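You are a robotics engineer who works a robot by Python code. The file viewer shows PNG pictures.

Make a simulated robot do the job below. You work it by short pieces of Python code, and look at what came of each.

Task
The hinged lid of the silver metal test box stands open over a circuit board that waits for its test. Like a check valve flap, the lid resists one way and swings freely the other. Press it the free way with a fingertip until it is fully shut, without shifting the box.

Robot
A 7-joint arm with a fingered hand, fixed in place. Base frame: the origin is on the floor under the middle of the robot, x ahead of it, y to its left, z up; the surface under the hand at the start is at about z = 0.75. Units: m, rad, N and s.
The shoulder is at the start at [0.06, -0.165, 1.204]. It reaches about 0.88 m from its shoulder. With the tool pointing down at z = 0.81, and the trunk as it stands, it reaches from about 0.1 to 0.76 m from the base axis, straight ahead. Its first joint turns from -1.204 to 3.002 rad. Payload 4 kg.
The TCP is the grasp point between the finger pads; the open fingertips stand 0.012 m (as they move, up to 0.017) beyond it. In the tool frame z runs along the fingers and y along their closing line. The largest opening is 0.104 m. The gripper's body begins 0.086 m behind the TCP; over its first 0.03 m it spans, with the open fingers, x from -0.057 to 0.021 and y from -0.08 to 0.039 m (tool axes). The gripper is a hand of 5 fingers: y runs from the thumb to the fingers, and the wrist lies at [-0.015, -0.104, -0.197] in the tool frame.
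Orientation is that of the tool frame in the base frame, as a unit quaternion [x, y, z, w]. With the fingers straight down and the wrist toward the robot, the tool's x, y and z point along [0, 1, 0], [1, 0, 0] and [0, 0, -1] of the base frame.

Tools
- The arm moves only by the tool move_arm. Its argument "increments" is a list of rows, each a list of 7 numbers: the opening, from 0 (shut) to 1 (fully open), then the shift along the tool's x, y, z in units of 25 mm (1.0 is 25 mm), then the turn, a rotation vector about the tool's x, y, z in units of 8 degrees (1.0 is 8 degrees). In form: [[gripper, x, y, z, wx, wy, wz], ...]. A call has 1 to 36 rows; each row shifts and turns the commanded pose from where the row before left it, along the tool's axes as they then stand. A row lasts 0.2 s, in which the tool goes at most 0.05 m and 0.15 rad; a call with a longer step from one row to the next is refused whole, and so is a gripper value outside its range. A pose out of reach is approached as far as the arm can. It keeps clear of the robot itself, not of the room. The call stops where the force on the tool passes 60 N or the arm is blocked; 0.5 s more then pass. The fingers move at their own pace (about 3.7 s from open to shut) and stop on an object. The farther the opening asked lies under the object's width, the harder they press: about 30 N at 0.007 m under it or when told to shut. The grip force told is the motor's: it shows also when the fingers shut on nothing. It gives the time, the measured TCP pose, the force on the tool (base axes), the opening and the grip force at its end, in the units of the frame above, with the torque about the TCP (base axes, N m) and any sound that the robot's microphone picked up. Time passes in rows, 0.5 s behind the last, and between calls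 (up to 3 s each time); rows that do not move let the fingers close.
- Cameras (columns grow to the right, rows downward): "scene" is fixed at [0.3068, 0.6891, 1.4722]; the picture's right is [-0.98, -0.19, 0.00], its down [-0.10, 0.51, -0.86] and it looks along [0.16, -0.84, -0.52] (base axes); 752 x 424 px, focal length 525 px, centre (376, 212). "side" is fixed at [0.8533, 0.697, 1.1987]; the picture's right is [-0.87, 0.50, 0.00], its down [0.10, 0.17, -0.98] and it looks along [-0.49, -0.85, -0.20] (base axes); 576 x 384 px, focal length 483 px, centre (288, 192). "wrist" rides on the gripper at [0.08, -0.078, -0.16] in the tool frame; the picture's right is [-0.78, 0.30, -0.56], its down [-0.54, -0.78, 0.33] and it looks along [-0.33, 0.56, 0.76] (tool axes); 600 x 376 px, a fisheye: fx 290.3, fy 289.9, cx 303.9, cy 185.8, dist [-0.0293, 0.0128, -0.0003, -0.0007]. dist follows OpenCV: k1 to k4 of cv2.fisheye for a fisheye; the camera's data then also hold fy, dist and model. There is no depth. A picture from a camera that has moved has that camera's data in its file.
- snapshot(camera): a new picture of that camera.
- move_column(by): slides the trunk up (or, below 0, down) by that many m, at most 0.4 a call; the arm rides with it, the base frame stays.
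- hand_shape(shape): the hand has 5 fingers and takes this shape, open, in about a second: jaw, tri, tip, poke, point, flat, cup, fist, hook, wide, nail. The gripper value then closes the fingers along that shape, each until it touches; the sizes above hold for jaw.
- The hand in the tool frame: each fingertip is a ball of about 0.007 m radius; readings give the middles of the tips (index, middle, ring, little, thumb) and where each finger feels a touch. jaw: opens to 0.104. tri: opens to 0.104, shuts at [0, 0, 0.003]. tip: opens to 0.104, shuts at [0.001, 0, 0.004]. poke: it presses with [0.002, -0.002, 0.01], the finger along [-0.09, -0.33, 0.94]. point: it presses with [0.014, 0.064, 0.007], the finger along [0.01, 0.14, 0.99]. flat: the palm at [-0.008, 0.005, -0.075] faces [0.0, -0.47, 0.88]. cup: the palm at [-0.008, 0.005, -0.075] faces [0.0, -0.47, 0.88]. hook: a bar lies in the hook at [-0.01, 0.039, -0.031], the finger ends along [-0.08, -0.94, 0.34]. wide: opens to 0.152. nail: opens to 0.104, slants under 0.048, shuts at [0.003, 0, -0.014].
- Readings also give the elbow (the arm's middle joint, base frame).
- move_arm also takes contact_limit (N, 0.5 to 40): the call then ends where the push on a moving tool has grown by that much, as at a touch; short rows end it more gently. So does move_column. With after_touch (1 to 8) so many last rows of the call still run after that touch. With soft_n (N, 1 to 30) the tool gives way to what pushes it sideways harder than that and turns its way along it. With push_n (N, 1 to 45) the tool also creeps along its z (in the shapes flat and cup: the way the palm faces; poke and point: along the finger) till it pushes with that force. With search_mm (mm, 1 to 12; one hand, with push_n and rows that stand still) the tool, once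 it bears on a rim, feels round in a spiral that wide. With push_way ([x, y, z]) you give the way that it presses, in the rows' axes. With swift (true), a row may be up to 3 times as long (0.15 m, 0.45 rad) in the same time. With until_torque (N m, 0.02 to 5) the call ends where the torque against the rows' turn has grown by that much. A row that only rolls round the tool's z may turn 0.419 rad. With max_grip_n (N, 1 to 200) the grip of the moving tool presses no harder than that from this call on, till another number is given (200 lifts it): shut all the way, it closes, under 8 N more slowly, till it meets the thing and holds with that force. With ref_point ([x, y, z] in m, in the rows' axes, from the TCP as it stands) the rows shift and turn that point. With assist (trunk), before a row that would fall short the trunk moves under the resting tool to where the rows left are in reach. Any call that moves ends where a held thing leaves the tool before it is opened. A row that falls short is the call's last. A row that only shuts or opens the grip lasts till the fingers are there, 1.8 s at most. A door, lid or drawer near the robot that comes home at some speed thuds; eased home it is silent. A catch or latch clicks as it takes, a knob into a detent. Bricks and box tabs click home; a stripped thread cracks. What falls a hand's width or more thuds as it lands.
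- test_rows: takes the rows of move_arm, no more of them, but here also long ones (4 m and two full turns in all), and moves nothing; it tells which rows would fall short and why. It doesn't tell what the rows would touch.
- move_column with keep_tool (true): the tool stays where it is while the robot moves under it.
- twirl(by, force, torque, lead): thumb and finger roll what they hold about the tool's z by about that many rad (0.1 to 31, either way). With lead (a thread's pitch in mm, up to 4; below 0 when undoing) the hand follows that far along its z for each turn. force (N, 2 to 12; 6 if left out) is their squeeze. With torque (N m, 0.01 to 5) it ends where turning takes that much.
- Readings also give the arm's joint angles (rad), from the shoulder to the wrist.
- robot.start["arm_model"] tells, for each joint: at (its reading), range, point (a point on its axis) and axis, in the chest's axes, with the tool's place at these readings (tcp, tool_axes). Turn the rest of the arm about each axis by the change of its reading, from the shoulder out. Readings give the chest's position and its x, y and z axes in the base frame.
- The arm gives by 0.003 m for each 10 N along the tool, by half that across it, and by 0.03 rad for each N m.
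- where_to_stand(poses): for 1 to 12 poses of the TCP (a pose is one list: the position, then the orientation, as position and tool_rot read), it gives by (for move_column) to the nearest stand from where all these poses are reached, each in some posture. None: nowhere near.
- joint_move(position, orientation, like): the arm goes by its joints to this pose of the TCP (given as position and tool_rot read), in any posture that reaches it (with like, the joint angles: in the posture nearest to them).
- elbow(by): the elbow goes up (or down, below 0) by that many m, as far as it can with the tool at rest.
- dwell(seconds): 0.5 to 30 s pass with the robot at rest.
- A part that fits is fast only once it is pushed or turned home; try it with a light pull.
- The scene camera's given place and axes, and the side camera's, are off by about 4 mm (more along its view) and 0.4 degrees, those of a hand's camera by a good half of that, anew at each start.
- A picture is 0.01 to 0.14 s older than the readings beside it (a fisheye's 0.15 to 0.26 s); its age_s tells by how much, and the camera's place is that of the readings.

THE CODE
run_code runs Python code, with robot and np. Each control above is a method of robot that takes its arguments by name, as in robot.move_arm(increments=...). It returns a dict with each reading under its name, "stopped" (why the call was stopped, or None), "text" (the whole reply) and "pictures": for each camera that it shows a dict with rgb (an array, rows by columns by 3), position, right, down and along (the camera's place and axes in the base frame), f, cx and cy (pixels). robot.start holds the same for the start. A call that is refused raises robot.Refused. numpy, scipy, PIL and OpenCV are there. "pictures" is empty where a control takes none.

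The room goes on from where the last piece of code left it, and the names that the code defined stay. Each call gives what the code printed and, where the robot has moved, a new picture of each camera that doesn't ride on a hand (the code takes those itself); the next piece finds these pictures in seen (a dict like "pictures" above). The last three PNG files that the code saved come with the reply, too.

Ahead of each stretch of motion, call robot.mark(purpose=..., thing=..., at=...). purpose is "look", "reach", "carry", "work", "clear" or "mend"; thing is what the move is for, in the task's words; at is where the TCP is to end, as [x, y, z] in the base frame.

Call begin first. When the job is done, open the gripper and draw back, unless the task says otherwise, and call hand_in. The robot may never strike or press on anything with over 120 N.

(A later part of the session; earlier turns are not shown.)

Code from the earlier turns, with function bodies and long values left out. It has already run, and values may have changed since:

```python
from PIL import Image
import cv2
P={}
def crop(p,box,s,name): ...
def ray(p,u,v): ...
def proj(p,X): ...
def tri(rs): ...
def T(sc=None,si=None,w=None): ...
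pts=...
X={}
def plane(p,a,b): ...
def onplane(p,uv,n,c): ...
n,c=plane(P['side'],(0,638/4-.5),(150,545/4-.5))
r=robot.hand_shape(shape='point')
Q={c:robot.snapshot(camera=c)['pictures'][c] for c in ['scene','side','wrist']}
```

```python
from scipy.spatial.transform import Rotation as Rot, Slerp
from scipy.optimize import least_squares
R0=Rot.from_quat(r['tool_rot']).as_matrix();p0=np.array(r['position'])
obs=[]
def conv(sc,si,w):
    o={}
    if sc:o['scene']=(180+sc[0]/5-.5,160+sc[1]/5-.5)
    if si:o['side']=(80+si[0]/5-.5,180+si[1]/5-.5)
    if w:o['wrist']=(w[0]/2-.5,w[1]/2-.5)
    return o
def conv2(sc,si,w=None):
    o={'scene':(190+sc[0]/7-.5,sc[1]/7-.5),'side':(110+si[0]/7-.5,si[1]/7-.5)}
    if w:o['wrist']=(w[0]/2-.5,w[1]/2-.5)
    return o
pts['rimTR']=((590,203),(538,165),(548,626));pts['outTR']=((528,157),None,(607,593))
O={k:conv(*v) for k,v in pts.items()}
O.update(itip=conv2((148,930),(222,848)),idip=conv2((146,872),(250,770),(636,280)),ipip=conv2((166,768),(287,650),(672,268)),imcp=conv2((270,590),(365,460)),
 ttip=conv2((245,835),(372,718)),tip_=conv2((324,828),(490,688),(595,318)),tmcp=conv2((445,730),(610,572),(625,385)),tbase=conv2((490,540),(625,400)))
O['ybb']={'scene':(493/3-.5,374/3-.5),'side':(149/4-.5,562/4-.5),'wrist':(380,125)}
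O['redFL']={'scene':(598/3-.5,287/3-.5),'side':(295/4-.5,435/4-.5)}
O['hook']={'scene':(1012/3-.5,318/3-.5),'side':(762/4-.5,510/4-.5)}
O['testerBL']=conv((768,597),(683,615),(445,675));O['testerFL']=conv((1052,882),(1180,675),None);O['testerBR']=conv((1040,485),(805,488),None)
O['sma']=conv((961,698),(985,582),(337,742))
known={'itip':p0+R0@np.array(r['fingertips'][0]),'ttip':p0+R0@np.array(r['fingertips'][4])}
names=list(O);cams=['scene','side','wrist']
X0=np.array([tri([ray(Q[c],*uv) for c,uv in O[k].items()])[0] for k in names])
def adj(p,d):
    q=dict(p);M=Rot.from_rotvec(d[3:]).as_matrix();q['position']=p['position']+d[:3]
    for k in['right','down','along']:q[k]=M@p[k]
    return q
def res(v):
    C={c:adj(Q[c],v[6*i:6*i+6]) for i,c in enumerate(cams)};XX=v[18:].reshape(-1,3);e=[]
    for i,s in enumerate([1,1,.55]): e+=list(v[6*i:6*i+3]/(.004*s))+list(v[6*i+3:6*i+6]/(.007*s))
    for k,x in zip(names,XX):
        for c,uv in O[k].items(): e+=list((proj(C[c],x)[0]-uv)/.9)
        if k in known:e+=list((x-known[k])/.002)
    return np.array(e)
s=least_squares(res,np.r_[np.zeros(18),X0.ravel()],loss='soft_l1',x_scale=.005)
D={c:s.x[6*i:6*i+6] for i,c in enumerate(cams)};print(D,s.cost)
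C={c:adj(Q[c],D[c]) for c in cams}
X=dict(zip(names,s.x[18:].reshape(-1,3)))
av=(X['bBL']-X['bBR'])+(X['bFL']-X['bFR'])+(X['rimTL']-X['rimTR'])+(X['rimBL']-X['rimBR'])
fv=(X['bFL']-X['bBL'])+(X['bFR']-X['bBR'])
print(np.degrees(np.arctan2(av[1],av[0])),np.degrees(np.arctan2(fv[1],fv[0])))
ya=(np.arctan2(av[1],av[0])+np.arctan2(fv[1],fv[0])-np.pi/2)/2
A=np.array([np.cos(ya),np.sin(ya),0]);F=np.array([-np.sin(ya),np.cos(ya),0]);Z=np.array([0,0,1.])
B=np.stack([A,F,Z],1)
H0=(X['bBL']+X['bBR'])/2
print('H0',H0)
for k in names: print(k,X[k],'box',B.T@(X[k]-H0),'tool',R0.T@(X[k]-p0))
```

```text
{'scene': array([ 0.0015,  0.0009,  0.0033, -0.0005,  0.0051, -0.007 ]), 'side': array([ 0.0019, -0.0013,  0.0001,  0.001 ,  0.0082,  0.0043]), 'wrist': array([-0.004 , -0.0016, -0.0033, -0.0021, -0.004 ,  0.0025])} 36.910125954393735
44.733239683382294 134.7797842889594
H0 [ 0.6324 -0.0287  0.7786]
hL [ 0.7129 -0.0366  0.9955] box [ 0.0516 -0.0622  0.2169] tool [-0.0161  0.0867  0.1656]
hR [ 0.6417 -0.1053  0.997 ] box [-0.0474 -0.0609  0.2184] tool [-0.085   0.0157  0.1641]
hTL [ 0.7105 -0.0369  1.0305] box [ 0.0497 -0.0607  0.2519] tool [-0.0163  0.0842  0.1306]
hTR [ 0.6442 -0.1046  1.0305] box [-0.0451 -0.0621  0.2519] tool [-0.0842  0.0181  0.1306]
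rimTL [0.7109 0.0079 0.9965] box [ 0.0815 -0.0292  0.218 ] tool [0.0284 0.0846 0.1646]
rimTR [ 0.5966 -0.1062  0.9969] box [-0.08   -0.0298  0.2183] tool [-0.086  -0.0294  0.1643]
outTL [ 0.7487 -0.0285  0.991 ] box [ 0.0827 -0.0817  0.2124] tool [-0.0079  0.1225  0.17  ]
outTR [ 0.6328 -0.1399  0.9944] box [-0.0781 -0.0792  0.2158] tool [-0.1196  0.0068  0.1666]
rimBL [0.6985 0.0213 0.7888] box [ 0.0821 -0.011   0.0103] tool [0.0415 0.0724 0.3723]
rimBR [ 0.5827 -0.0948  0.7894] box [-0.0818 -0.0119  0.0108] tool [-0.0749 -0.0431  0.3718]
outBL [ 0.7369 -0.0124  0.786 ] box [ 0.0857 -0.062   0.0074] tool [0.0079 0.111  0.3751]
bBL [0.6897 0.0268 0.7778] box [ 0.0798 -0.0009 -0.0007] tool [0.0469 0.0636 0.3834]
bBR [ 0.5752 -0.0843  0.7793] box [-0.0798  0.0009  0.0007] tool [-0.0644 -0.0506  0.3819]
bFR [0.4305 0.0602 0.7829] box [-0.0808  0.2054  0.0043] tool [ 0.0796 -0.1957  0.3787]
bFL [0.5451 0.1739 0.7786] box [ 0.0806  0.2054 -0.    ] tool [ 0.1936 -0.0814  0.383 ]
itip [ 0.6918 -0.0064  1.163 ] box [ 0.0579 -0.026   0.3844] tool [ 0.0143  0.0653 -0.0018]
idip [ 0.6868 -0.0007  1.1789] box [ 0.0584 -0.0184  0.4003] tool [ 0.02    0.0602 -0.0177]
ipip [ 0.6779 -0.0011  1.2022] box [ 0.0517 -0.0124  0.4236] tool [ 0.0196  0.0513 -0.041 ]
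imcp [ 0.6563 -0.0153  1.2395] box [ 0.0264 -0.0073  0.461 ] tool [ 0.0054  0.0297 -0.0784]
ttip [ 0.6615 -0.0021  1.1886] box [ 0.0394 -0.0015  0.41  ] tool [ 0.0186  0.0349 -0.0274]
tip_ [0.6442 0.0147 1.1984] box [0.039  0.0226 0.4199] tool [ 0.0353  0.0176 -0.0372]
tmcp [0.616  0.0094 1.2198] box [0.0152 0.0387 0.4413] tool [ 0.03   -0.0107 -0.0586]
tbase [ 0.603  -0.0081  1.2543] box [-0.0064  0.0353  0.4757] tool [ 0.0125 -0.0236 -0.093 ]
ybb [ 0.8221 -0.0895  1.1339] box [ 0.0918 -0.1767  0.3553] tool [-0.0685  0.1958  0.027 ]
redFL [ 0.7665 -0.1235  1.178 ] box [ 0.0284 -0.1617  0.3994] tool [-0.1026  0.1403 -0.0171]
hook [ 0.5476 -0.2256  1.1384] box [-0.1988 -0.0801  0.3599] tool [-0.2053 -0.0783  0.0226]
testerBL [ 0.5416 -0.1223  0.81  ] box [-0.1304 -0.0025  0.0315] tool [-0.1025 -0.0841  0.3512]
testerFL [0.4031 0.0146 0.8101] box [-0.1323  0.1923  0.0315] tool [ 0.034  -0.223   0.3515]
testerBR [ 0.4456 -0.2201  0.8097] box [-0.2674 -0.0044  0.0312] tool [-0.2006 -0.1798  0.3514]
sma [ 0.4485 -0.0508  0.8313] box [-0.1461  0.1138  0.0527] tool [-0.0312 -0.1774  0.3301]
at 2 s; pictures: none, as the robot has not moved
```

```python
n_,c_=plane(C['side'],(0,638/4-.5),(150,545/4-.5))
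for uv in [(0,522/3-.5),(200,(522-302*600/1380)/3-.5),(460,220/3-.5)]:
    print('shelf lower edge',B.T@(onplane(C['scene'],uv,n_,c_)-H0))
HG=H0+B@np.array([0,-0.011,0.002])
TIP=np.array([0.0142,0.0661,-0.0022])
def chain(ps,rs,n=4):
    o=[]
    for i in range(len(ps)-1):
        for t in np.linspace(0,1,n):o.append(np.r_[np.array(ps[i])*(1-t)+np.array(ps[i+1])*t,rs[i]*(1-t)+rs[i+1]*t])
    return o
S_idx=np.array(chain([(0.005,0.029,-0.078),(0.010,0.051,-0.041),(0.0125,0.060,-0.018)],[.012,.010,.0085]))
S_oth=np.array(chain([(0.0125,-0.0236,-0.093),(0.028,-0.0107,-0.0586),(0.026,0.014,-0.036),(0.0173,0.0324,-0.0259)],[.017,.012,.0105,.0085])
 +chain([(-0.012,0.031,-0.077),(-0.011,0.026,-0.030),(-0.01,-0.002,-0.034),(-0.0094,-0.0084,-0.0519)],[.012,.01,.009,.008])
 +chain([(-0.03,0.027,-0.079),(-0.027,0.022,-0.036),(-0.025,-0.004,-0.042)],[.012,.01,.009])
 +chain([(-0.047,0.02,-0.083),(-0.042,0.016,-0.046),(-0.039,-0.005,-0.047)],[.012,.01,.009])
 +chain([(0.003,0.02,-0.087),(0.003,-0.05,-0.125)],[.017,.02])+chain([(-0.04,0.015,-0.09),(-0.035,-0.05,-0.125)],[.017,.02]))
S_wr=np.array(chain([(-0.015,-0.065,-0.146),(-0.015,-0.104,-0.197)],[.045,.06])+[np.array([0.08,-0.085,-0.17,.03])])
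def lidaxes(th):
    t=np.radians(th);return np.stack([A,np.cos(t)*F+np.sin(t)*Z,-np.sin(t)*F+np.cos(t)*Z],1)
def dbox(p,lo,hi):
    q=np.maximum(np.array(lo)-p,p-np.array(hi));return np.linalg.norm(np.maximum(q,0),axis=1)+np.minimum(q.max(1),0)
def dseg(p,a,b):
    a=np.array(a);b=np.array(b);t=np.clip((p-a)@(b-a)/((b-a)@(b-a)),0,1);return np.linalg.norm(p-a-t[:,None]*(b-a),axis=1)
def dlid(W,rad,th):
    p=(W-HG)@lidaxes(th)
    d=dbox(p,(-.083,.008,0),(.083,.218,.053))
    for a,b in [((-.049,.21,.032),(-.049,.255,.032)),((.05,.21,.032),(.05,.255,.032)),((-.049,.255,.032),(.05,.255,.032))]:
        d=np.minimum(d,dseg(p,a,b)-.0055)
    return (d-rad).min()
def droom(W,rad):
    p=(W-H0)@B
    d=np.minimum(dbox(p,(-1,-.4,.33),(1,-.155,.402)),dseg(p,(-.2,-.16,.345),(-.2,-.078,.355))-.008)
    return (d-rad).min()
def clear(p,R,th):
    w=lambda S:(p+S[:,:3]@R.T,S[:,3])
    return dlid(*w(S_idx),th),min(dlid(*w(S_oth),th),dlid(*w(S_wr),th)),min(droom(*w(S_oth)),droom(*w(S_wr)),droom(*w(S_idx)))
def tipat(th,a,u,n): return HG+lidaxes(th)@np.array([a,u,n])
Rd=np.array([[0,1,0],[1,0,0],[0,0,-1.]])
def ori(yaw,pitch,lean):
    return Rot.from_rotvec(A*np.radians(lean)).as_matrix()@Rot.from_rotvec(Z*np.radians(yaw)).as_matrix()@Rd@Rot.from_rotvec([np.radians(pitch),0,0]).as_matrix()
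out=[]
for a in [-.068,-.06,-.04,-.02,0,.02,.04,.06]:
  best=[]
  for yaw in range(-45,80,10):
    for pitch in range(-40,50,10):
      for lean in range(-10,45,5):
        R=ori(yaw,pitch,lean);p=tipat(95,a,.204,.060)-R@TIP
        c=clear(p,R,95);w=p+R@np.array([-0.015,-0.104,-0.197])
        best.append((min(c[0]/.003,c[1]/.008,c[2]/.025),a,yaw,pitch,lean,*c,np.linalg.norm(w-[0.06,-0.165,1.204])))
  best.sort(reverse=True)
  for b in best[:4]:print(np.array(b))
```

```text
shelf lower edge [ 0.3412 -0.1597  0.3372]
shelf lower edge [ 0.0385 -0.1558  0.3401]
shelf lower edge [-0.5702 -0.148   0.3458]
[  2.9939  -0.068   75.     -30.      40.       0.0112   0.024    0.0795   0.6624]
[  2.9613  -0.068   75.     -40.      20.       0.0093   0.0237   0.0852   0.645 ]
[  2.8922  -0.068   75.     -40.      25.       0.0097   0.0231   0.0951   0.6486]
[  2.8917  -0.068   75.     -30.      35.       0.0108   0.0244   0.0723   0.6586]
[  2.5043  -0.06    75.     -30.      30.       0.0103   0.02     0.0652   0.6569]
[  2.4565  -0.06    75.     -30.      35.       0.0108   0.0197   0.0723   0.6615]
[  2.4246  -0.06    75.     -40.      15.       0.0087   0.0194   0.0713   0.6435]
[  2.3946  -0.06    75.     -30.      40.       0.0112   0.0192   0.0795   0.6653]
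[  2.0828  -0.04    75.     -30.      25.       0.0098   0.0167   0.0569   0.6593]
[  2.0447  -0.04    75.     -30.      30.       0.0103   0.0164   0.0652   0.6647]
[  2.0154  -0.04    75.     -40.      10.       0.0081   0.0161   0.0575   0.646 ]
[  1.9897  -0.04    75.     -30.      35.       0.0108   0.0159   0.0723   0.6692]
[  2.0828  -0.02    75.     -30.      25.       0.0098   0.0167   0.0569   0.6676]
[  2.0447  -0.02    75.     -30.      30.       0.0103   0.0164   0.0652   0.6729]
[  2.0154  -0.02    75.     -40.      10.       0.0081   0.0161   0.0575   0.6542]
[  1.9897  -0.02    75.     -30.      35.       0.0108   0.0159   0.0723   0.6774]
[  2.0828   0.      75.     -30.      25.       0.0098   0.0167   0.0569   0.6764]
[  2.0447   0.      75.     -30.      30.       0.0103   0.0164   0.0652   0.6816]
[  2.0154   0.      75.     -40.      10.       0.0081   0.0161   0.0575   0.6629]
[  1.9897   0.      75.     -30.      35.       0.0108   0.0159   0.0723   0.6861]
[  2.0828   0.02    75.     -30.      25.       0.0098   0.0167   0.0569   0.6857]
[  2.0447   0.02    75.     -30.      30.       0.0103   0.0164   0.0652   0.6908]
[  2.0154   0.02    75.     -40.      10.       0.0081   0.0161   0.0575   0.672 ]
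[  1.9897   0.02    75.     -30.      35.       0.0108   0.0159   0.0723   0.6952]
[  2.0828   0.04    75.     -30.      25.       0.0098   0.0167   0.0569   0.6954]
[  2.0447   0.04    75.     -30.      30.       0.0103   0.0164   0.0652   0.7005]
[  2.0154   0.04    75.     -40.      10.       0.0081   0.0161   0.0575   0.6817]
[  1.9897   0.04    75.     -30.      35.       0.0108   0.0159   0.0723   0.7048]
[  2.0828   0.06    75.     -30.      25.       0.0098   0.0167   0.0569   0.7056]
[  2.0447   0.06    75.     -30.      30.       0.0103   0.0164   0.0652   0.7106]
[  2.0154   0.06    75.     -40.      10.       0.0081   0.0161   0.0575   0.6918]
[  1.9897   0.06    75.     -30.      35.       0.0108   0.0159   0.0723   0.7148]
at 2 s; pictures: none, as the robot has not moved
```

```python
for a in [-.068,-.064,-.03,0]:
  best=[]
  for yaw in range(0,66,5):
    for pitch in range(-30,45,5):
      for lean in range(-10,35,5):
        R=ori(yaw,pitch,lean);p=tipat(95,a,.204,.060)-R@TIP
        w=p+R@np.array([-0.015,-0.104,-0.197]);wb=B.T@(w-H0)
        if wb[1]<-0.07: continue
        c=clear(p,R,95)
        best.append((min(c[0]/.003,c[1]/.008,c[2]/.025),a,yaw,pitch,lean,*c,np.linalg.norm(w-[0.06,-0.165,1.204]),*wb))
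  best.sort(reverse=True)
  for b in best[:8]:print(np.array(b))
  print()
for args in [(75,-30,25),(0,0,0),(20,0,0),(30,0,10),(45,0,10),(45,0,20),(30,15,10),(45,15,15),(55,-10,20)]:
  for a in [-.066,-.02]:
    R=ori(*args);p=tipat(95,a,.204,.060)-R@TIP;w=p+R@np.array([-0.015,-0.104,-0.197])
    print(args,a,np.array(clear(p,R,95)),B.T@(w-H0),np.linalg.norm(w-[0.06,-0.165,1.204]))
```

```text
[ 0.0509 -0.068   0.     35.     -5.      0.0002  0.0118  0.023   0.5441 -0.1082 -0.0674  0.4563]
[-0.0005 -0.068   0.     20.      5.     -0.      0.0113  0.012   0.5089 -0.1548 -0.0648  0.4442]
[ -0.0884  -0.068    0.      40.     -10.      -0.0003   0.0086   0.0238   0.5513  -0.0922  -0.0605   0.4576]
[-0.1204 -0.068   5.     25.      0.     -0.0004  0.0117  0.0224  0.5181 -0.1419 -0.0651  0.4484]
[-0.1286 -0.068   0.     25.      0.     -0.0004  0.0116  0.0242  0.5152 -0.1396 -0.0587  0.4484]
[ -0.1729  -0.068    5.      40.     -10.      -0.0005   0.0101   0.0219   0.5538  -0.0906  -0.0626   0.458 ]
[ -0.2034  -0.068   20.     -30.      30.      -0.0006   0.0125   0.0325   0.4368  -0.3024  -0.0646   0.3104]
[ -0.2302  -0.068   15.     -25.      30.      -0.0007   0.0103   0.0137   0.4347  -0.2878  -0.0612   0.3366]

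[ 0.0509 -0.064   0.     35.     -5.      0.0002  0.0078  0.023   0.547  -0.1042 -0.0674  0.4563]
[-0.0005 -0.064   0.     20.      5.     -0.      0.0113  0.0156  0.5116 -0.1508 -0.0648  0.4442]
[ -0.0884  -0.064    0.      40.     -10.      -0.0003   0.0047   0.0238   0.5543  -0.0882  -0.0605   0.4576]
[-0.1204 -0.064   5.     25.      0.     -0.0004  0.0117  0.0243  0.5209 -0.1379 -0.0651  0.4484]
[-0.1286 -0.064   0.     25.      0.     -0.0004  0.0116  0.0279  0.518  -0.1356 -0.0587  0.4484]
[ -0.1729  -0.064    5.      40.     -10.      -0.0005   0.0061   0.0219   0.5568  -0.0866  -0.0626   0.458 ]
[-0.2009 -0.064  10.     15.      5.     -0.0006  0.0091 -0.0031  0.4979 -0.1742 -0.068   0.4349]
[ -0.2034  -0.064   20.     -30.      30.      -0.0006   0.0085   0.0325   0.4386  -0.2984  -0.0646   0.3104]

[-0.5814 -0.03   20.      5.      5.     -0.0015 -0.0005 -0.0145  0.495  -0.1807 -0.0696  0.4113]
[-0.609  -0.03   15.     10.      5.     -0.0012 -0.0049  0.0064  0.5062 -0.1606 -0.067   0.4241]
[-0.6501 -0.03   15.      5.      5.     -0.002  -0.0034 -0.009   0.4877 -0.1769 -0.0566  0.4125]
[-0.6528 -0.03   20.     15.      0.     -0.0016 -0.0052  0.0208  0.5167 -0.1456 -0.0674  0.4322]
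[-0.6567 -0.03   10.      5.     10.     -0.001  -0.0053 -0.0049  0.4956 -0.1719 -0.0628  0.4166]
[-0.6798 -0.03   10.      0.     10.     -0.0019 -0.004  -0.017   0.4771 -0.1864 -0.0505  0.4045]
[-0.7215 -0.03    5.     -5.     15.     -0.0021 -0.0051 -0.018   0.467  -0.192  -0.0415  0.3982]
[ -0.7344  -0.03    10.     -25.      30.      -0.0016  -0.0055  -0.0184   0.445   -0.2409  -0.0449   0.346 ]

[ -0.3592   0.       0.     -10.      25.      -0.0011  -0.002   -0.0037   0.4906  -0.1635  -0.0475   0.3982]
[-0.4187  0.      0.     -5.     20.     -0.0013 -0.0017  0.0086  0.4966 -0.1529 -0.046   0.4062]
[-0.4576  0.      5.      5.     10.     -0.0014 -0.003   0.0256  0.5119 -0.1359 -0.0509  0.4187]
[-0.4924  0.      0.      0.     15.     -0.0015 -0.0016  0.0214  0.5027 -0.1413 -0.0433  0.4138]
[-0.5112  0.      5.      0.     15.     -0.001  -0.0041  0.0104  0.5057 -0.1494 -0.0556  0.4105]
[-0.5388  0.     10.     -5.     15.     -0.0015 -0.0043 -0.0135  0.4924 -0.1698 -0.0555  0.3944]
[-0.5594  0.     10.     10.      5.     -0.0015 -0.0045  0.0313  0.522  -0.1265 -0.0558  0.4251]
[ -0.5746   0.       0.     -15.      30.      -0.0009  -0.0029  -0.0144   0.4848  -0.173   -0.0476   0.39  ]

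(75, -30, 25) -0.066 [0.0098 0.0236 0.0569] [-0.2627 -0.2585  0.2131] 0.6492626329461056
(75, -30, 25) -0.02 [0.0098 0.0167 0.0569] [-0.2167 -0.2585  0.2131] 0.667618877593381
(0, 0, 0) -0.066 [-0.0056  0.0003  0.0123] [-0.2073  0.0105  0.3948] 0.4189561883154859
(0, 0, 0) -0.02 [-0.0056 -0.0067  0.0324] [-0.1613  0.0105  0.3948] 0.4525365364502425
(20, 0, 0) -0.066 [-0.0036  0.0063 -0.0324] [-0.2327 -0.0438  0.3948] 0.44304854612989
(20, 0, 0) -0.02 [-0.0036 -0.0088 -0.0186] [-0.1867 -0.0438  0.3948] 0.4724671118918647
(30, 0, 10) -0.066 [ 0.0001  0.0097 -0.0443] [-0.2379 -0.1075  0.3945] 0.4921032973616681
(30, 0, 10) -0.02 [ 0.0001  0.0015 -0.0301] [-0.1919 -0.1075  0.3945] 0.5182831723893901
(45, 0, 10) -0.066 [ 0.0017  0.0119 -0.0568] [-0.236  -0.1518  0.3866] 0.5314129326389223
(45, 0, 10) -0.02 [ 0.0017  0.0031 -0.0568] [-0.19   -0.1518  0.3866] 0.5559057063632704
(45, 0, 20) -0.066 [ 0.0043  0.0134 -0.0883] [-0.236  -0.1833  0.3728] 0.5598826097908864
(45, 0, 20) -0.02 [ 0.0043  0.0056 -0.0883] [-0.19   -0.1833  0.3728] 0.5831809205877716
(30, 15, 10) -0.066 [ 0.0015  0.0114 -0.0259] [-0.1836 -0.1281  0.4288] 0.5388852505787853
(30, 15, 10) -0.02 [ 0.0015 -0.003  -0.0259] [-0.1376 -0.1281  0.4288] 0.5673184397232692
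(45, 15, 15) -0.066 [ 0.0033  0.0137 -0.062 ] [-0.1798 -0.1773  0.4166] 0.581445752119621
(45, 15, 15) -0.02 [ 0.0033  0.0116 -0.062 ] [-0.1338 -0.1773  0.4166] 0.6081794556772225
(55, -10, 20) -0.066 [ 0.0054  0.0168 -0.0604] [-0.2589 -0.2047  0.3304] 0.5739684728655633
(55, -10, 20) -0.02 [ 0.0054  0.0049 -0.0604] [-0.2129 -0.2047  0.3304] 0.5949440039249209
at 2 s; pictures: none, as the robot has not moved
```

```python
S_wr=np.array(chain([(-0.015,-0.068,-0.150),(-0.015,-0.104,-0.197)],[.038,.053])+[np.array([0.08,-0.085,-0.17,.03])])
for a in [-.066,-.04,-.02,0,.02,.04,.066]:
  best=[]
  for yaw in range(-45,50,5):
    for pitch in range(-10,55,5):
      for lean in range(-20,35,3):
        R=ori(yaw,pitch,lean);p=tipat(95,a,.208,.060)-R@TIP
        w=p+R@np.array([-0.015,-0.104,-0.197]);wb=B.T@(w-H0)
        if wb[1]<-0.13: continue
        c=clear(p,R,95)
        best.append((min(c[0]/.002,c[1]/.007,c[2]/.025),a,yaw,pitch,lean,*c,np.linalg.norm(w-[0.06,-0.165,1.204]),*wb,np.degrees(Rot.from_matrix(R@R0.T).magnitude())))
  best.sort(reverse=True)
  for b in best[:5]:print(np.array(b))
  print()
```

```text
[  1.226   -0.066  -15.      25.       4.       0.0025   0.0086   0.0307   0.5244  -0.1274  -0.059    0.4551  31.7928]
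[  1.2104  -0.066  -15.      20.      10.       0.0028   0.0105   0.0303   0.5216  -0.1382  -0.066    0.453   32.0719]
[  1.113   -0.066  -20.      15.      13.       0.0023   0.0093   0.0278   0.5102  -0.141   -0.0529   0.4506  33.1352]
[  1.1099  -0.066  -20.      15.      19.       0.0036   0.0094   0.0277   0.5289  -0.141   -0.0789   0.453   37.8706]
[  1.1037  -0.066  -20.      15.      16.       0.003    0.0092   0.0276   0.5195  -0.141   -0.0659   0.4521  35.4566]

[ 0.5619 -0.04   20.     15.      4.      0.0017  0.0045  0.014   0.5222 -0.1556 -0.084   0.4371 26.6643]
[ 0.5578 -0.04   25.     15.      1.      0.0012  0.0061  0.0139  0.5197 -0.1571 -0.0819  0.4363 29.4887]
[ 0.5119 -0.04   20.     15.      1.      0.001   0.0037  0.0189  0.5132 -0.1556 -0.0718  0.4365 25.4007]
[ 0.4729 -0.04   10.     10.     13.      0.0025  0.0033  0.0126  0.5179 -0.1665 -0.0878  0.4314 23.101 ]
[ 0.4358 -0.04   30.     20.     -2.      0.001   0.005   0.0109  0.5354 -0.1376 -0.085   0.4452 35.5275]

[ 0.168  -0.02   45.     10.     -5.      0.0003  0.0016  0.0068  0.535  -0.1536 -0.0993  0.4271 46.0349]
[ 0.0633 -0.02   45.      5.     -5.      0.0001  0.0042  0.003   0.5239 -0.1723 -0.1004  0.4147 45.4767]
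[  0.0615  -0.02   -40.      50.      -2.       0.0061   0.0004   0.0016   0.6276  -0.0454  -0.1223   0.4608  61.5906]
[  0.0449  -0.02   -40.      35.      13.       0.0061   0.0006   0.0011   0.6232  -0.0516  -0.1226   0.4601  61.2637]
[ 0.0385 -0.02   40.      5.     -2.      0.0004  0.0022  0.001   0.5208 -0.1744 -0.0981  0.4133 40.4002]

[  0.0615   0.     -40.      50.      -2.       0.0061   0.0004   0.0016   0.6423  -0.0254  -0.1223   0.4608  61.5906]
[  0.0449   0.     -40.      35.      13.       0.0061   0.0006   0.0011   0.6378  -0.0316  -0.1226   0.4601  61.2637]
[  0.0332   0.     -40.      20.      28.       0.0061   0.0005   0.0008   0.6333  -0.0376  -0.1225   0.4593  61.1998]
[  0.0043   0.     -45.      45.       4.       0.0062   0.0001   0.0001   0.6409  -0.0291  -0.1244   0.4601  65.383 ]
[  0.0039   0.     -45.      30.      19.       0.0062   0.0001   0.0001   0.6407  -0.0294  -0.1244   0.4601  65.3728]

[  0.0615   0.02   -40.      50.      -2.       0.0061   0.0004   0.0016   0.6573  -0.0054  -0.1223   0.4608  61.5906]
[  0.0449   0.02   -40.      35.      13.       0.0061   0.0006   0.0011   0.6527  -0.0116  -0.1226   0.4601  61.2637]
[  0.0332   0.02   -40.      20.      28.       0.0061   0.0005   0.0008   0.6482  -0.0176  -0.1225   0.4593  61.1998]
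[  0.0043   0.02   -45.      45.       4.       0.0062   0.0001   0.0001   0.6558  -0.0091  -0.1244   0.4601  65.383 ]
[  0.0039   0.02   -45.      30.      19.       0.0062   0.0001   0.0001   0.6556  -0.0094  -0.1244   0.4601  65.3728]

[  0.0615   0.04   -40.      50.      -2.       0.0061   0.0004   0.0016   0.6725   0.0146  -0.1223   0.4608  61.5906]
[  0.0449   0.04   -40.      35.      13.       0.0061   0.0006   0.0011   0.6679   0.0084  -0.1226   0.4601  61.2637]
[  0.0332   0.04   -40.      20.      28.       0.0061   0.0005   0.0008   0.6633   0.0024  -0.1225   0.4593  61.1998]
[  0.0043   0.04   -45.      45.       4.       0.0062   0.0001   0.0001   0.671    0.0109  -0.1244   0.4601  65.383 ]
[  0.0039   0.04   -45.      30.      19.       0.0062   0.0001   0.0001   0.6708   0.0106  -0.1244   0.4601  65.3728]

[  0.655    0.066  -10.      50.     -11.       0.0036   0.0048   0.0164   0.6926   0.0652  -0.0887   0.4642  43.1293]
[  0.5751   0.066  -20.      50.      -8.       0.0047   0.004    0.0162   0.693    0.0566  -0.1014   0.4638  47.5972]
[  0.5486   0.066   -5.      50.     -11.       0.0033   0.0038   0.0147   0.6961   0.0695  -0.0885   0.4642  42.7104]
[  0.5483   0.066  -15.      45.      -5.       0.0042   0.0038   0.0161   0.6842   0.0496  -0.0961   0.4636  43.5183]
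[  0.5354   0.066  -15.      50.      -8.       0.0045   0.0059   0.0134   0.6968   0.0609  -0.102    0.4639  46.1069]
at 2 s; pictures: none, as the robot has not moved
```

```python
AM=robot.start['arm_model'];CP=np.array(r['chest position']);CA=np.array(r['chest axes']).T
def fk(q):
    M=np.eye(3);t=np.zeros(3);js=[];ax=[]
    for qi,q0,pt,a in zip(q,AM['at'],AM['point'],AM['axis']):
        pt=np.array(pt);a=np.array(a)/np.linalg.norm(a)
        js.append(CP+CA@(M@pt+t));ax.append(CA@M@a)
        Rj=Rot.from_rotvec(a*(qi-q0)).as_matrix();t=t+M@(pt-Rj@pt);M=M@Rj
    return CP+CA@(M@np.array(AM['tcp'])+t),CA@M@np.array(AM['tool_axes']).T,np.array(js),np.array(ax)
def ik(q,p,R):
    q=np.array(q,float)
    for _ in range(20):
        pp,RR,js,ax=fk(q);e=np.r_[p-pp,.3*Rot.from_matrix(R@RR.T).as_rotvec()]
        J=np.r_[np.cross(ax,pp-js).T,.3*ax.T];q+=J.T@np.linalg.solve(J@J.T+1e-5*np.eye(6),e)
    return q
def rows(poses,p,R,g=1.0):
    o=[]
    for p2,R2 in poses:
        o.append([g,*(R.T@(p2-p)/.025),*(Rot.from_matrix(R.T@R2).as_rotvec()/np.radians(8))]);p,R=p2,R2
    return [[float(x) for x in row] for row in o]
def cur(r): return np.array(r['position']),Rot.from_quat(r['tool_rot']).as_matrix()
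def slerp(Ra,Rb,t): return Ra@Rot.from_rotvec(t*Rot.from_matrix(Ra.T@Rb).as_rotvec()).as_matrix()
sm=lambda t:(lambda x:x*x*(3-2*x))(np.clip(t,0,1))
aC=-.065
R1=ori(-5,22,1)
t0=p0+R0@TIP; tpre=tipat(95,aC,.207,.069); tabove=tpre+Z*.05-F*.002
ap=[]
N=12
for k in range(1,N+1):
    s_=sm(k/N);ctrl=tabove+Z*.065
    t=(1-s_)**2*t0+2*s_*(1-s_)*ctrl+s_**2*tabove;R=slerp(R0,R1,s_);ap.append((t-R@TIP,R))
path=[(p,R,95) for p,R in ap]+[(tabove+(tpre-tabove)*s_-R1@TIP,R1,95) for s_ in (.25,.5,.75,1)]
uu=lambda th:.207-.014*(95-th)/95
path+=[(tipat(th,aC,uu(th),.06)-R1@TIP,R1,th) for th in range(95,-1,-5)]
q=r['joint angles']
for p,R,th in path:
    q=ik(q,p,R);_,_,js,ax=fk(q)
    fa=np.array([js[3]+(js[5]-js[3])*t for t in np.linspace(0,1,15)])
    print(th,B.T@(p+R@TIP-H0),np.array(clear(p,R,th)),'fore',round(droom(fa,0),3),'wr',B.T@(js[5]-H0),'el',B.T@(js[3]-H0),np.round(q,2))
print(robot.test_rows(increments=rows([(p,R) for p,R,_ in path],p0,R0))['text'])
crop(Q['scene'],(250,0,520,110),5,'a.png')
```

```text
95 [ 0.0536 -0.0294  0.3821] [0.1358 0.1481 0.1133] fore 0.167 wr [-0.0867  0.069   0.5786] el [-0.3824 -0.0076  0.4813] [ 1.74  0.48 -1.35  1.54 -1.98  1.55 -2.12]
95 [ 0.0408 -0.037   0.3748] [0.1269 0.1397 0.1039] fore 0.161 wr [-0.0962  0.0588  0.5748] el [-0.3933 -0.0122  0.4774] [ 1.73  0.51 -1.35  1.55 -1.97  1.56 -2.13]
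95 [ 0.0229 -0.0477  0.3637] [0.1142 0.1277 0.0903] fore 0.154 wr [-0.1092  0.0441  0.569 ] el [-0.4083 -0.0179  0.4718] [ 1.71  0.56 -1.34  1.58 -1.94  1.56 -2.15]
95 [ 0.0027 -0.0596  0.3499] [0.0992 0.1133 0.0738] fore 0.146 wr [-0.123   0.0268  0.5613] el [-0.4247 -0.0231  0.4652] [ 1.7   0.61 -1.34  1.59 -1.91  1.57 -2.17]
95 [-0.017  -0.0713  0.3343] [0.0837 0.0969 0.0561] fore 0.14 wr [-0.1353  0.0089  0.5524] el [-0.4398 -0.027   0.4586] [ 1.67  0.66 -1.34  1.6  -1.88  1.57 -2.2 ]
95 [-0.0341 -0.0815  0.3178] [0.0688 0.0808 0.041 ] fore 0.135 wr [-0.1446 -0.0084  0.5424] el [-0.4515 -0.0296  0.4522] [ 1.65  0.69 -1.34  1.59 -1.85  1.58 -2.23]
95 [-0.0475 -0.0894  0.3015] [0.0553 0.0669 0.0303] fore 0.132 wr [-0.1499 -0.0236  0.5321] el [-0.4588 -0.031   0.4465] [ 1.63  0.72 -1.35  1.57 -1.83  1.58 -2.26]
95 [-0.0567 -0.0949  0.2861] [0.0449 0.0557 0.0223] fore 0.13 wr [-0.1513 -0.0362  0.5219] el [-0.4617 -0.0317  0.4416] [ 1.62  0.73 -1.35  1.55 -1.8   1.59 -2.28]
95 [-0.062  -0.098   0.2726] [0.0377 0.0466 0.0169] fore 0.128 wr [-0.1498 -0.0459  0.5125] el [-0.4611 -0.0318  0.4375] [ 1.6   0.72 -1.36  1.52 -1.79  1.59 -2.3 ]
95 [-0.0643 -0.0994  0.2618] [0.0328 0.0395 0.0137] fore 0.128 wr [-0.1466 -0.0526  0.5048] el [-0.4586 -0.0316  0.4343] [ 1.59  0.72 -1.36  1.49 -1.77  1.6  -2.31]
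95 [-0.065  -0.0998  0.2548] [0.0301 0.0347 0.0121] fore 0.125 wr [-0.1435 -0.0566  0.4996] el [-0.456  -0.0312  0.4323] [ 1.58  0.71 -1.37  1.47 -1.77  1.6  -2.31]
95 [-0.065  -0.0998  0.2522] [0.0291 0.0329 0.0116] fore 0.123 wr [-0.1423 -0.058   0.4977] el [-0.4548 -0.0311  0.4315] [ 1.58  0.71 -1.37  1.47 -1.76  1.6  -2.32]
95 [-0.065  -0.0993  0.2397] [0.0258 0.0246 0.0121] fore 0.113 wr [-0.1423 -0.0575  0.4852] el [-0.4563 -0.0314  0.426 ] [ 1.56  0.71 -1.38  1.48 -1.77  1.58 -2.31]
95 [-0.065  -0.0988  0.2272] [0.0256 0.019  0.0136] fore 0.102 wr [-0.1423 -0.057   0.4727] el [-0.4576 -0.0315  0.4205] [ 1.54  0.72 -1.38  1.48 -1.79  1.56 -2.3 ]
95 [-0.065  -0.0983  0.2147] [0.0156 0.0153 0.0175] fore 0.092 wr [-0.1423 -0.0565  0.4602] el [-0.4587 -0.0316  0.4151] [ 1.52  0.72 -1.39  1.49 -1.8   1.54 -2.3 ]
95 [-0.065  -0.0978  0.2022] [0.0087 0.0137 0.0249] fore 0.081 wr [-0.1423 -0.056   0.4477] el [-0.4597 -0.0315  0.4098] [ 1.5   0.72 -1.4   1.5  -1.81  1.52 -2.29]
95 [-0.065  -0.0888  0.203 ] [0.0008 0.0137 0.0299] fore 0.084 wr [-0.1423 -0.047   0.4485] el [-0.4602 -0.0316  0.4099] [ 1.5   0.72 -1.4   1.53 -1.81  1.53 -2.27]
90 [-0.065  -0.071   0.2083] [0.0015 0.0141 0.0338] fore 0.094 wr [-0.1423 -0.0292  0.4537] el [-0.4601 -0.0316  0.4118] [ 1.51  0.72 -1.4   1.58 -1.81  1.55 -2.21]
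85 [-0.065  -0.0529  0.212 ] [0.0024 0.0142 0.0424] fore 0.104 wr [-0.1423 -0.011   0.4575] el [-0.4591 -0.0315  0.413 ] [ 1.51  0.72 -1.39  1.63 -1.81  1.57 -2.16]
80 [-0.065  -0.0345  0.2141] [0.0034 0.0149 0.0524] fore 0.114 wr [-0.1423  0.0073  0.4596] el [-0.4572 -0.0313  0.4137] [ 1.52  0.71 -1.39  1.69 -1.81  1.58 -2.1 ]
75 [-0.065  -0.0161  0.2146] [0.0046 0.0161 0.0637] fore 0.123 wr [-0.1423  0.0257  0.4601] el [-0.4544 -0.0309  0.4137] [ 1.52  0.71 -1.39  1.73 -1.81  1.59 -2.05]
70 [-0.065   0.0022  0.2136] [0.0058 0.016  0.077 ] fore 0.125 wr [-0.1423  0.044   0.4591] el [-0.4508 -0.0304  0.4131] [ 1.52  0.69 -1.4   1.78 -1.81  1.61 -1.99]
65 [-0.065   0.0202  0.211 ] [0.0071 0.0161 0.0905] fore 0.126 wr [-0.1423  0.062   0.4564] el [-0.4463 -0.0296  0.4117] [ 1.51  0.68 -1.4   1.82 -1.81  1.61 -1.94]
60 [-0.065   0.038   0.2068] [0.0083 0.0163 0.1049] fore 0.127 wr [-0.1423  0.0798  0.4523] el [-0.441  -0.0286  0.4097] [ 1.5   0.67 -1.41  1.86 -1.82  1.62 -1.88]
55 [-0.065   0.0552  0.2012] [0.0095 0.0168 0.1201] fore 0.128 wr [-0.1423  0.097   0.4466] el [-0.4351 -0.0273  0.4068] [ 1.5   0.65 -1.41  1.9  -1.83  1.62 -1.83]
50 [-0.065   0.0718  0.1941] [0.0106 0.0175 0.1357] fore 0.129 wr [-0.1423  0.1136  0.4395] el [-0.4287 -0.0257  0.4032] [ 1.48  0.63 -1.42  1.93 -1.84  1.63 -1.78]
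45 [-0.065   0.0877  0.1856] [0.0116 0.0184 0.1516] fore 0.131 wr [-0.1423  0.1295  0.4311] el [-0.422  -0.0239  0.3987] [ 1.47  0.61 -1.43  1.96 -1.86  1.63 -1.73]
40 [-0.065   0.1028  0.1758] [0.0125 0.0195 0.1675] fore 0.133 wr [-0.1423  0.1446  0.4213] el [-0.415  -0.0216  0.3934] [ 1.46  0.58 -1.45  1.98 -1.88  1.63 -1.68]
35 [-0.065   0.1169  0.1648] [0.0133 0.0208 0.1833] fore 0.136 wr [-0.1423  0.1587  0.4103] el [-0.4081 -0.019   0.3872] [ 1.44  0.56 -1.47  2.   -1.91  1.62 -1.64]
30 [-0.065   0.13    0.1527] [0.0139 0.0223 0.1985] fore 0.139 wr [-0.1423  0.1718  0.3982] el [-0.4015 -0.0162  0.3803] [ 1.42  0.54 -1.48  2.02 -1.94  1.62 -1.6 ]
25 [-0.065   0.1419  0.1395] [0.0145 0.024  0.2084] fore 0.142 wr [-0.1423  0.1837  0.385 ] el [-0.3952 -0.013   0.3727] [ 1.39  0.52 -1.51  2.03 -1.97  1.61 -1.56]
20 [-0.065   0.1526  0.1254] [0.0149 0.0258 0.2177] fore 0.145 wr [-0.1423  0.1944  0.3709] el [-0.3896 -0.0096  0.3644] [ 1.37  0.5  -1.53  2.04 -2.    1.6  -1.53]
15 [-0.065   0.162   0.1105] [0.0152 0.0277 0.2265] fore 0.149 wr [-0.1423  0.2038  0.356 ] el [-0.3847 -0.006   0.3557] [ 1.35  0.48 -1.55  2.04 -2.04  1.59 -1.5 ]
10 [-0.065   0.1701  0.0949] [0.0154 0.0297 0.2348] fore 0.153 wr [-0.1423  0.2119  0.3403] el [-0.3808 -0.0023  0.3467] [ 1.32  0.46 -1.58  2.03 -2.07  1.58 -1.48]
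5 [-0.065   0.1768  0.0787] [0.0155 0.0317 0.2425] fore 0.156 wr [-0.1423  0.2185  0.3241] el [-0.3778  0.0014  0.3375] [ 1.29  0.45 -1.6   2.02 -2.11  1.56 -1.46]
0 [-0.065  0.182  0.062] [0.0154 0.0334 0.2498] fore 0.16 wr [-0.1423  0.2238  0.3075] el [-0.3758  0.005   0.3283] [ 1.26  0.43 -1.63  2.01 -2.15  1.54 -1.45]
every row is in reach
fingertips at the last pose, as now bent (base frame): [[0.455, 0.054, 0.841], [0.405, 0.035, 0.916], [0.405, 0.018, 0.924], [0.404, 0.006, 0.926], [0.435, 0.06, 0.878]]
at 2 s; pictures: scene, side, a.png
```

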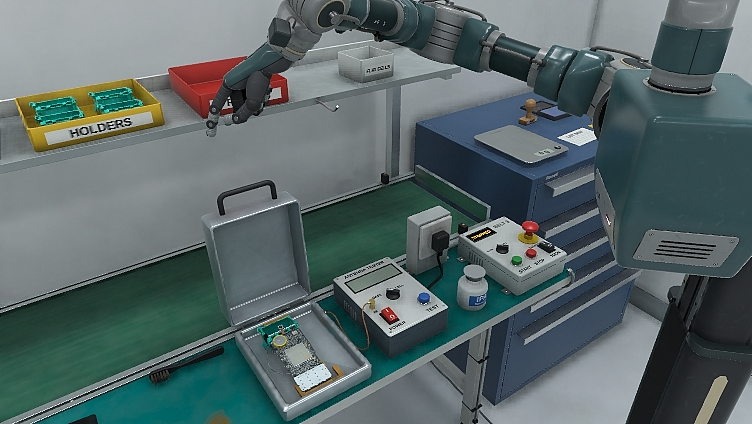

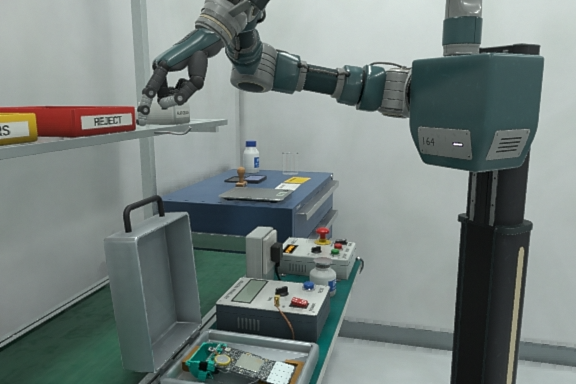

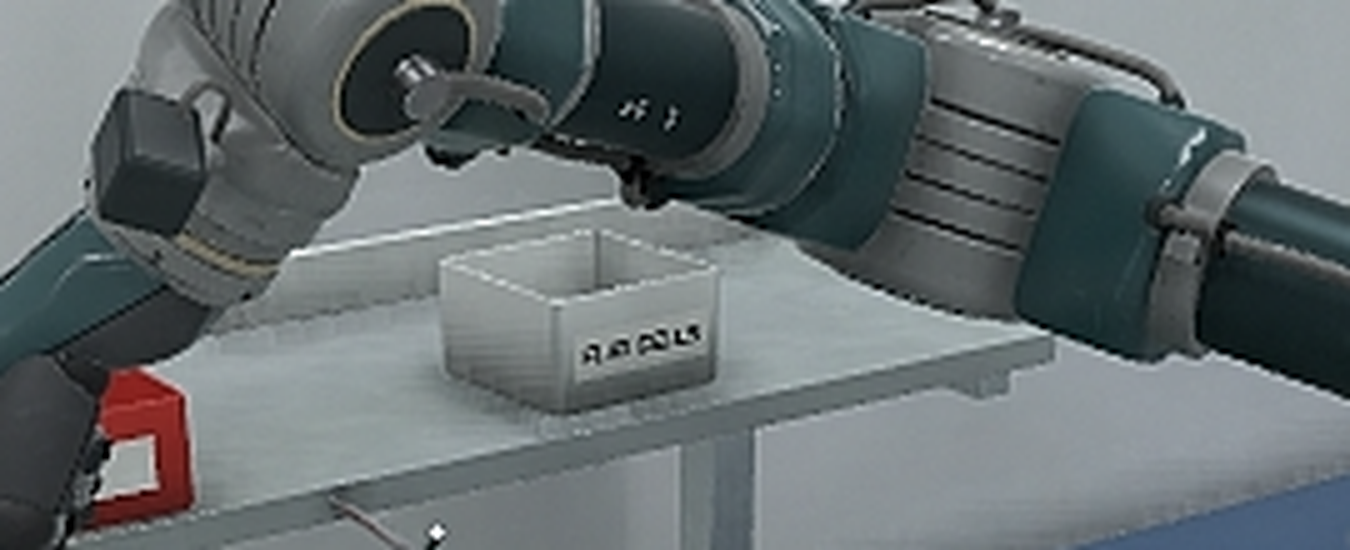

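```python
R1=ori(-7,21,2)
Ra=slerp(R0,R1,.8)
tabove=H0+B@np.array([aC,-.092,.238])
ap=[]
N=12
for k in range(1,N+1):
    s_=sm(k/N);ctrl=tabove+Z*.06+F*.012
    t=(1-s_)**2*t0+2*s_*(1-s_)*ctrl+s_**2*tabove;R=slerp(R0,Ra,s_);ap.append((t-R@TIP,R))
cl=np.array([clear(p,R,95) for p,R in ap]);print(cl.min(0))
assert cl.min()>.015
robot.mark(purpose='reach',thing='lid of the silver metal test box',at=[float(x) for x in ap[-1][0]])
r=robot.move_arm(increments=rows(ap,p0,R0));print(r['text'])
def snap():
    return {c:adj(robot.snapshot(camera=c)['pictures'][c],D[c] if c!='wrist' else np.zeros(6)) for c in cams}
def overlay(p,th,box,s,name,r=None):
    im=np.array(Image.fromarray(p['rgb']).crop(box).resize(((box[2]-box[0])*s,(box[3]-box[1])*s),Image.LANCZOS))
    def pt(x,col):
        u=(proj(p,x)[0]+.5-box[:2])*s;cv2.circle(im,(int(u[0]),int(u[1])),3,col,-1)
    for a in(-.081,.081):
        for u in(.009,.217):
            for n in(0,.052):pt(tipat(th,a,u,n),(255,0,0))
    for a in(-.048,.05):pt(tipat(th,a,.253,.030),(255,0,0))
    for k in['bBL','bBR','bFL','bFR']:pt(X[k],(255,255,0))
    if r: pp,RR=cur(r);pt(pp+RR@np.array(r['fingertips'][0]),(0,255,255))
    Image.fromarray(im).save(name)
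S=snap()
overlay(S['scene'],95,(180,40,400,260),5,'a.png',r);overlay(S['side'],95,(80,60,280,260),5,'b.png',r);overlay(S['wrist'],95,(0,0,600,376),2,'c.png',r)
```

```text
[0.0186 0.0214 0.0253]
t: 5.3
position: [0.5836, -0.1486, 1.0369]
tool_rot: [0.729, 0.666, -0.099, -0.123]
wrist_force: [-0.2, -0.1, 0.2]
torque: [0.01, 0.02, 0.03]
width: 0.0
grasp_force: 0.0
shape: point
fingertips: [[0.014, 0.0624, -0.0004], [-0.0091, -0.0064, -0.0579], [-0.0254, -0.0093, -0.062], [-0.0373, -0.0095, -0.0661], [0.0188, 0.0313, -0.0273]]
joint angles: [1.55, 0.761, -1.379, 1.62, -1.834, 1.538, -2.21]
elbow: [0.3186, -0.3853, 1.2031]
joints allow a turn about the tool's z of: [1.92, -0.524]
trunk travel left (down, up): [-0.699, 0.211]
chest position: [0.0031, -0.0041, 1.2048]
chest axes: [[1.0, 0.0, -0.0029], [0.0, 1.0, 0.0026], [0.0029, -0.0026, 1.0]]
at 5 s; pictures: scene, side, a.png, b.png, c.png
```

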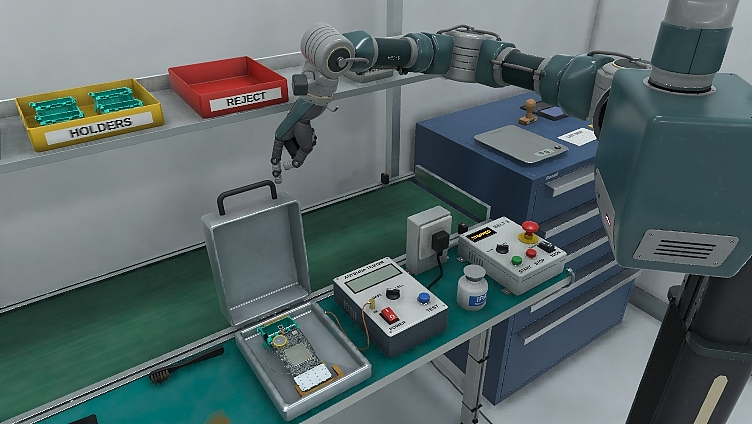

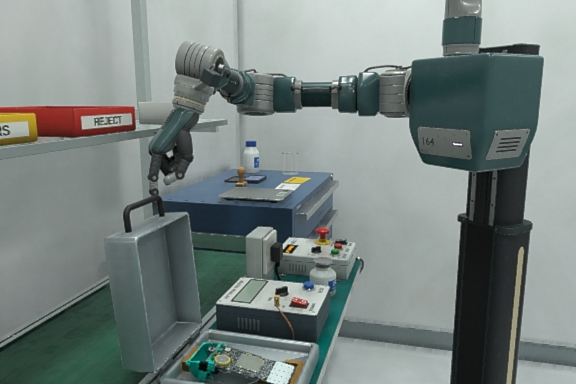

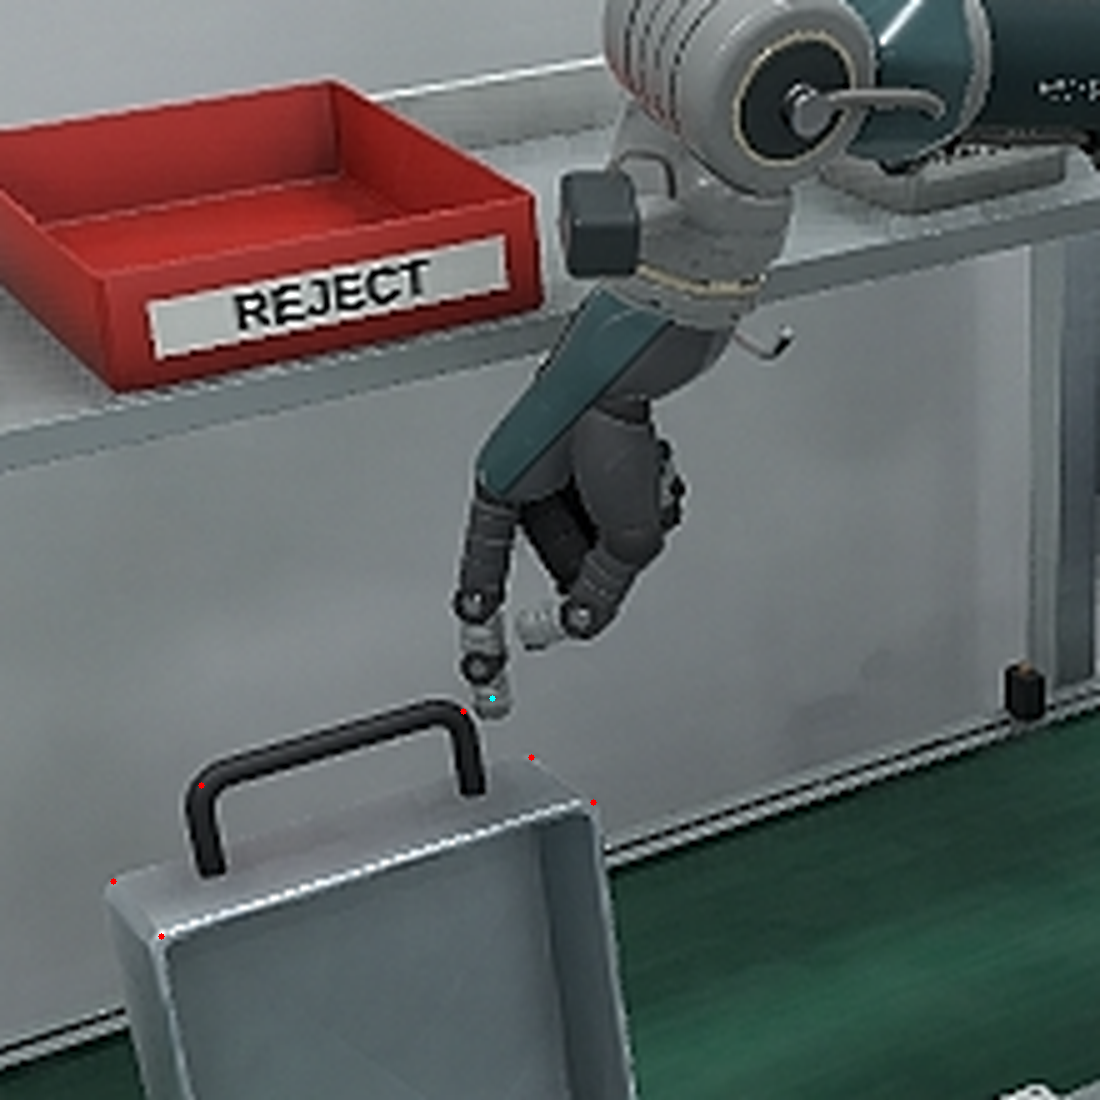

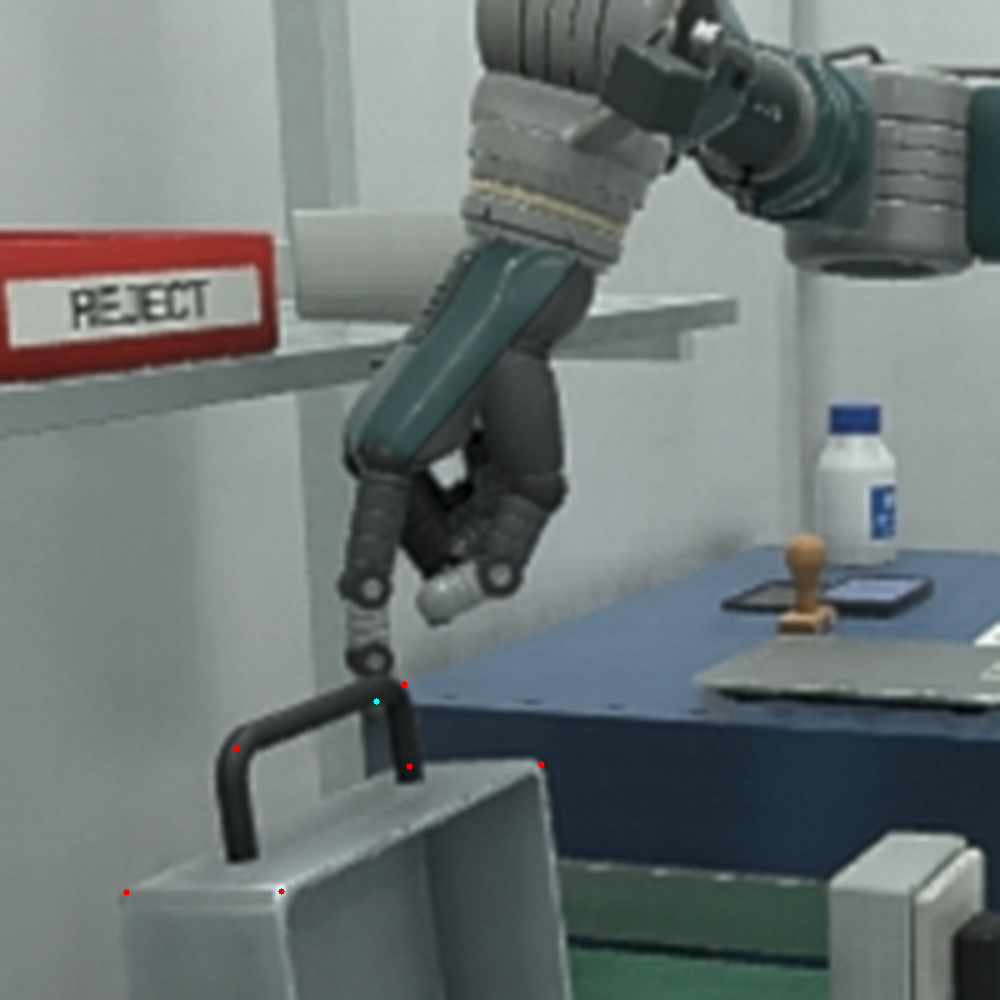

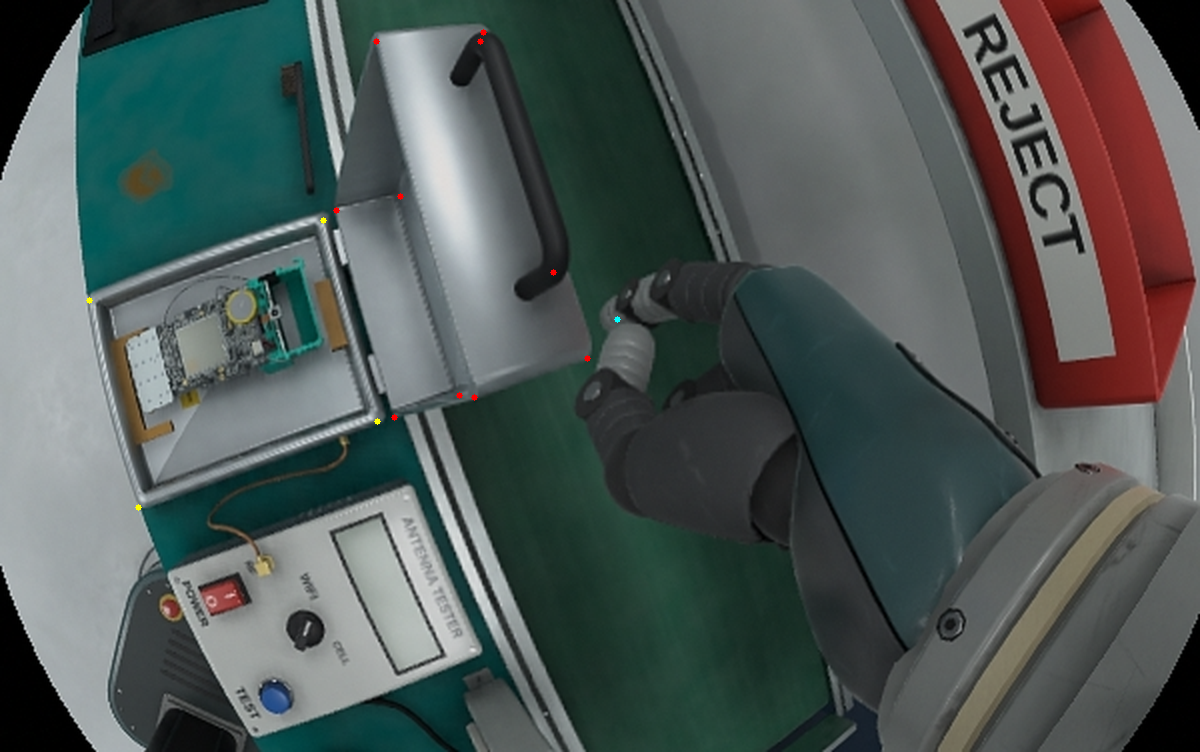

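```python
TIP=np.array([0.014,0.0628,-0.0003]);aC=-.062
p,R=cur(r);t1=p+R@TIP;print(B.T@(t1-H0))
uu=lambda th:.205-.013*(95-th)/95
way=[(tipat(95,aC-.002,.229,.0675),.35),(tipat(95,aC-.001,.217,.068),.7),(tipat(95,aC,.208,.067),.95),(tipat(95,aC,.205,.063),1)]
ps=[]
for t,s_ in way:
    Rk=slerp(R,R1,s_);ps.append((t-Rk@TIP,Rk));print(np.array(clear(*ps[-1],95)))
ps+=[(tipat(th,aC,uu(th),.06)-R1@TIP,R1) for th in (94,92,90,88,86,84)]
robot.mark(purpose='work',thing='lid of the silver metal test box',at=[float(x) for x in ps[-1][0]])
r=robot.move_arm(increments=rows(ps,p,R),contact_limit=5);print(r['text'])
S=snap()
overlay(S['scene'],84,(180,120,420,424),4,'a.png',r);overlay(S['side'],84,(80,130,340,384),4,'b.png',r);overlay(S['wrist'],84,(0,0,600,376),2,'c.png',r)
```

```text
[-0.0697 -0.0874  0.2394]
[0.0248 0.0158 0.0163]
[0.0158 0.0109 0.0194]
[0.0101 0.0081 0.0248]
[0.0053 0.008  0.0296]
t: 9.1
position: [0.5671, -0.1156, 1.0143]
tool_rot: [0.736, 0.649, -0.118, -0.151]
wrist_force: [3.9, -2.1, -0.4]
torque: [-0.07, -0.09, -0.16]
width: 0.096
grasp_force: 0.1
shape: point
fingertips: [[0.014, 0.0617, -0.0001], [-0.0091, -0.0064, -0.0579], [-0.0254, -0.0093, -0.062], [-0.0373, -0.0095, -0.0661], [0.0188, 0.0313, -0.0273]]
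touch: [[0.0165, 0.0579, 0.0027], -, -, -, -]
joint angles: [1.515, 0.705, -1.395, 1.639, -1.822, 1.564, -2.096]
elbow: [0.3298, -0.3712, 1.19]
joints allow a turn about the tool's z of: [1.92, -0.698]
trunk travel left (down, up): [-0.699, 0.211]
chest position: [0.0045, -0.0034, 1.2043]
chest axes: [[1.0, 0.0001, -0.0037], [-0.0001, 1.0, 0.0028], [0.0037, -0.0028, 1.0]]
at 9 s; pictures: scene, side, a.png, b.png, c.png
```

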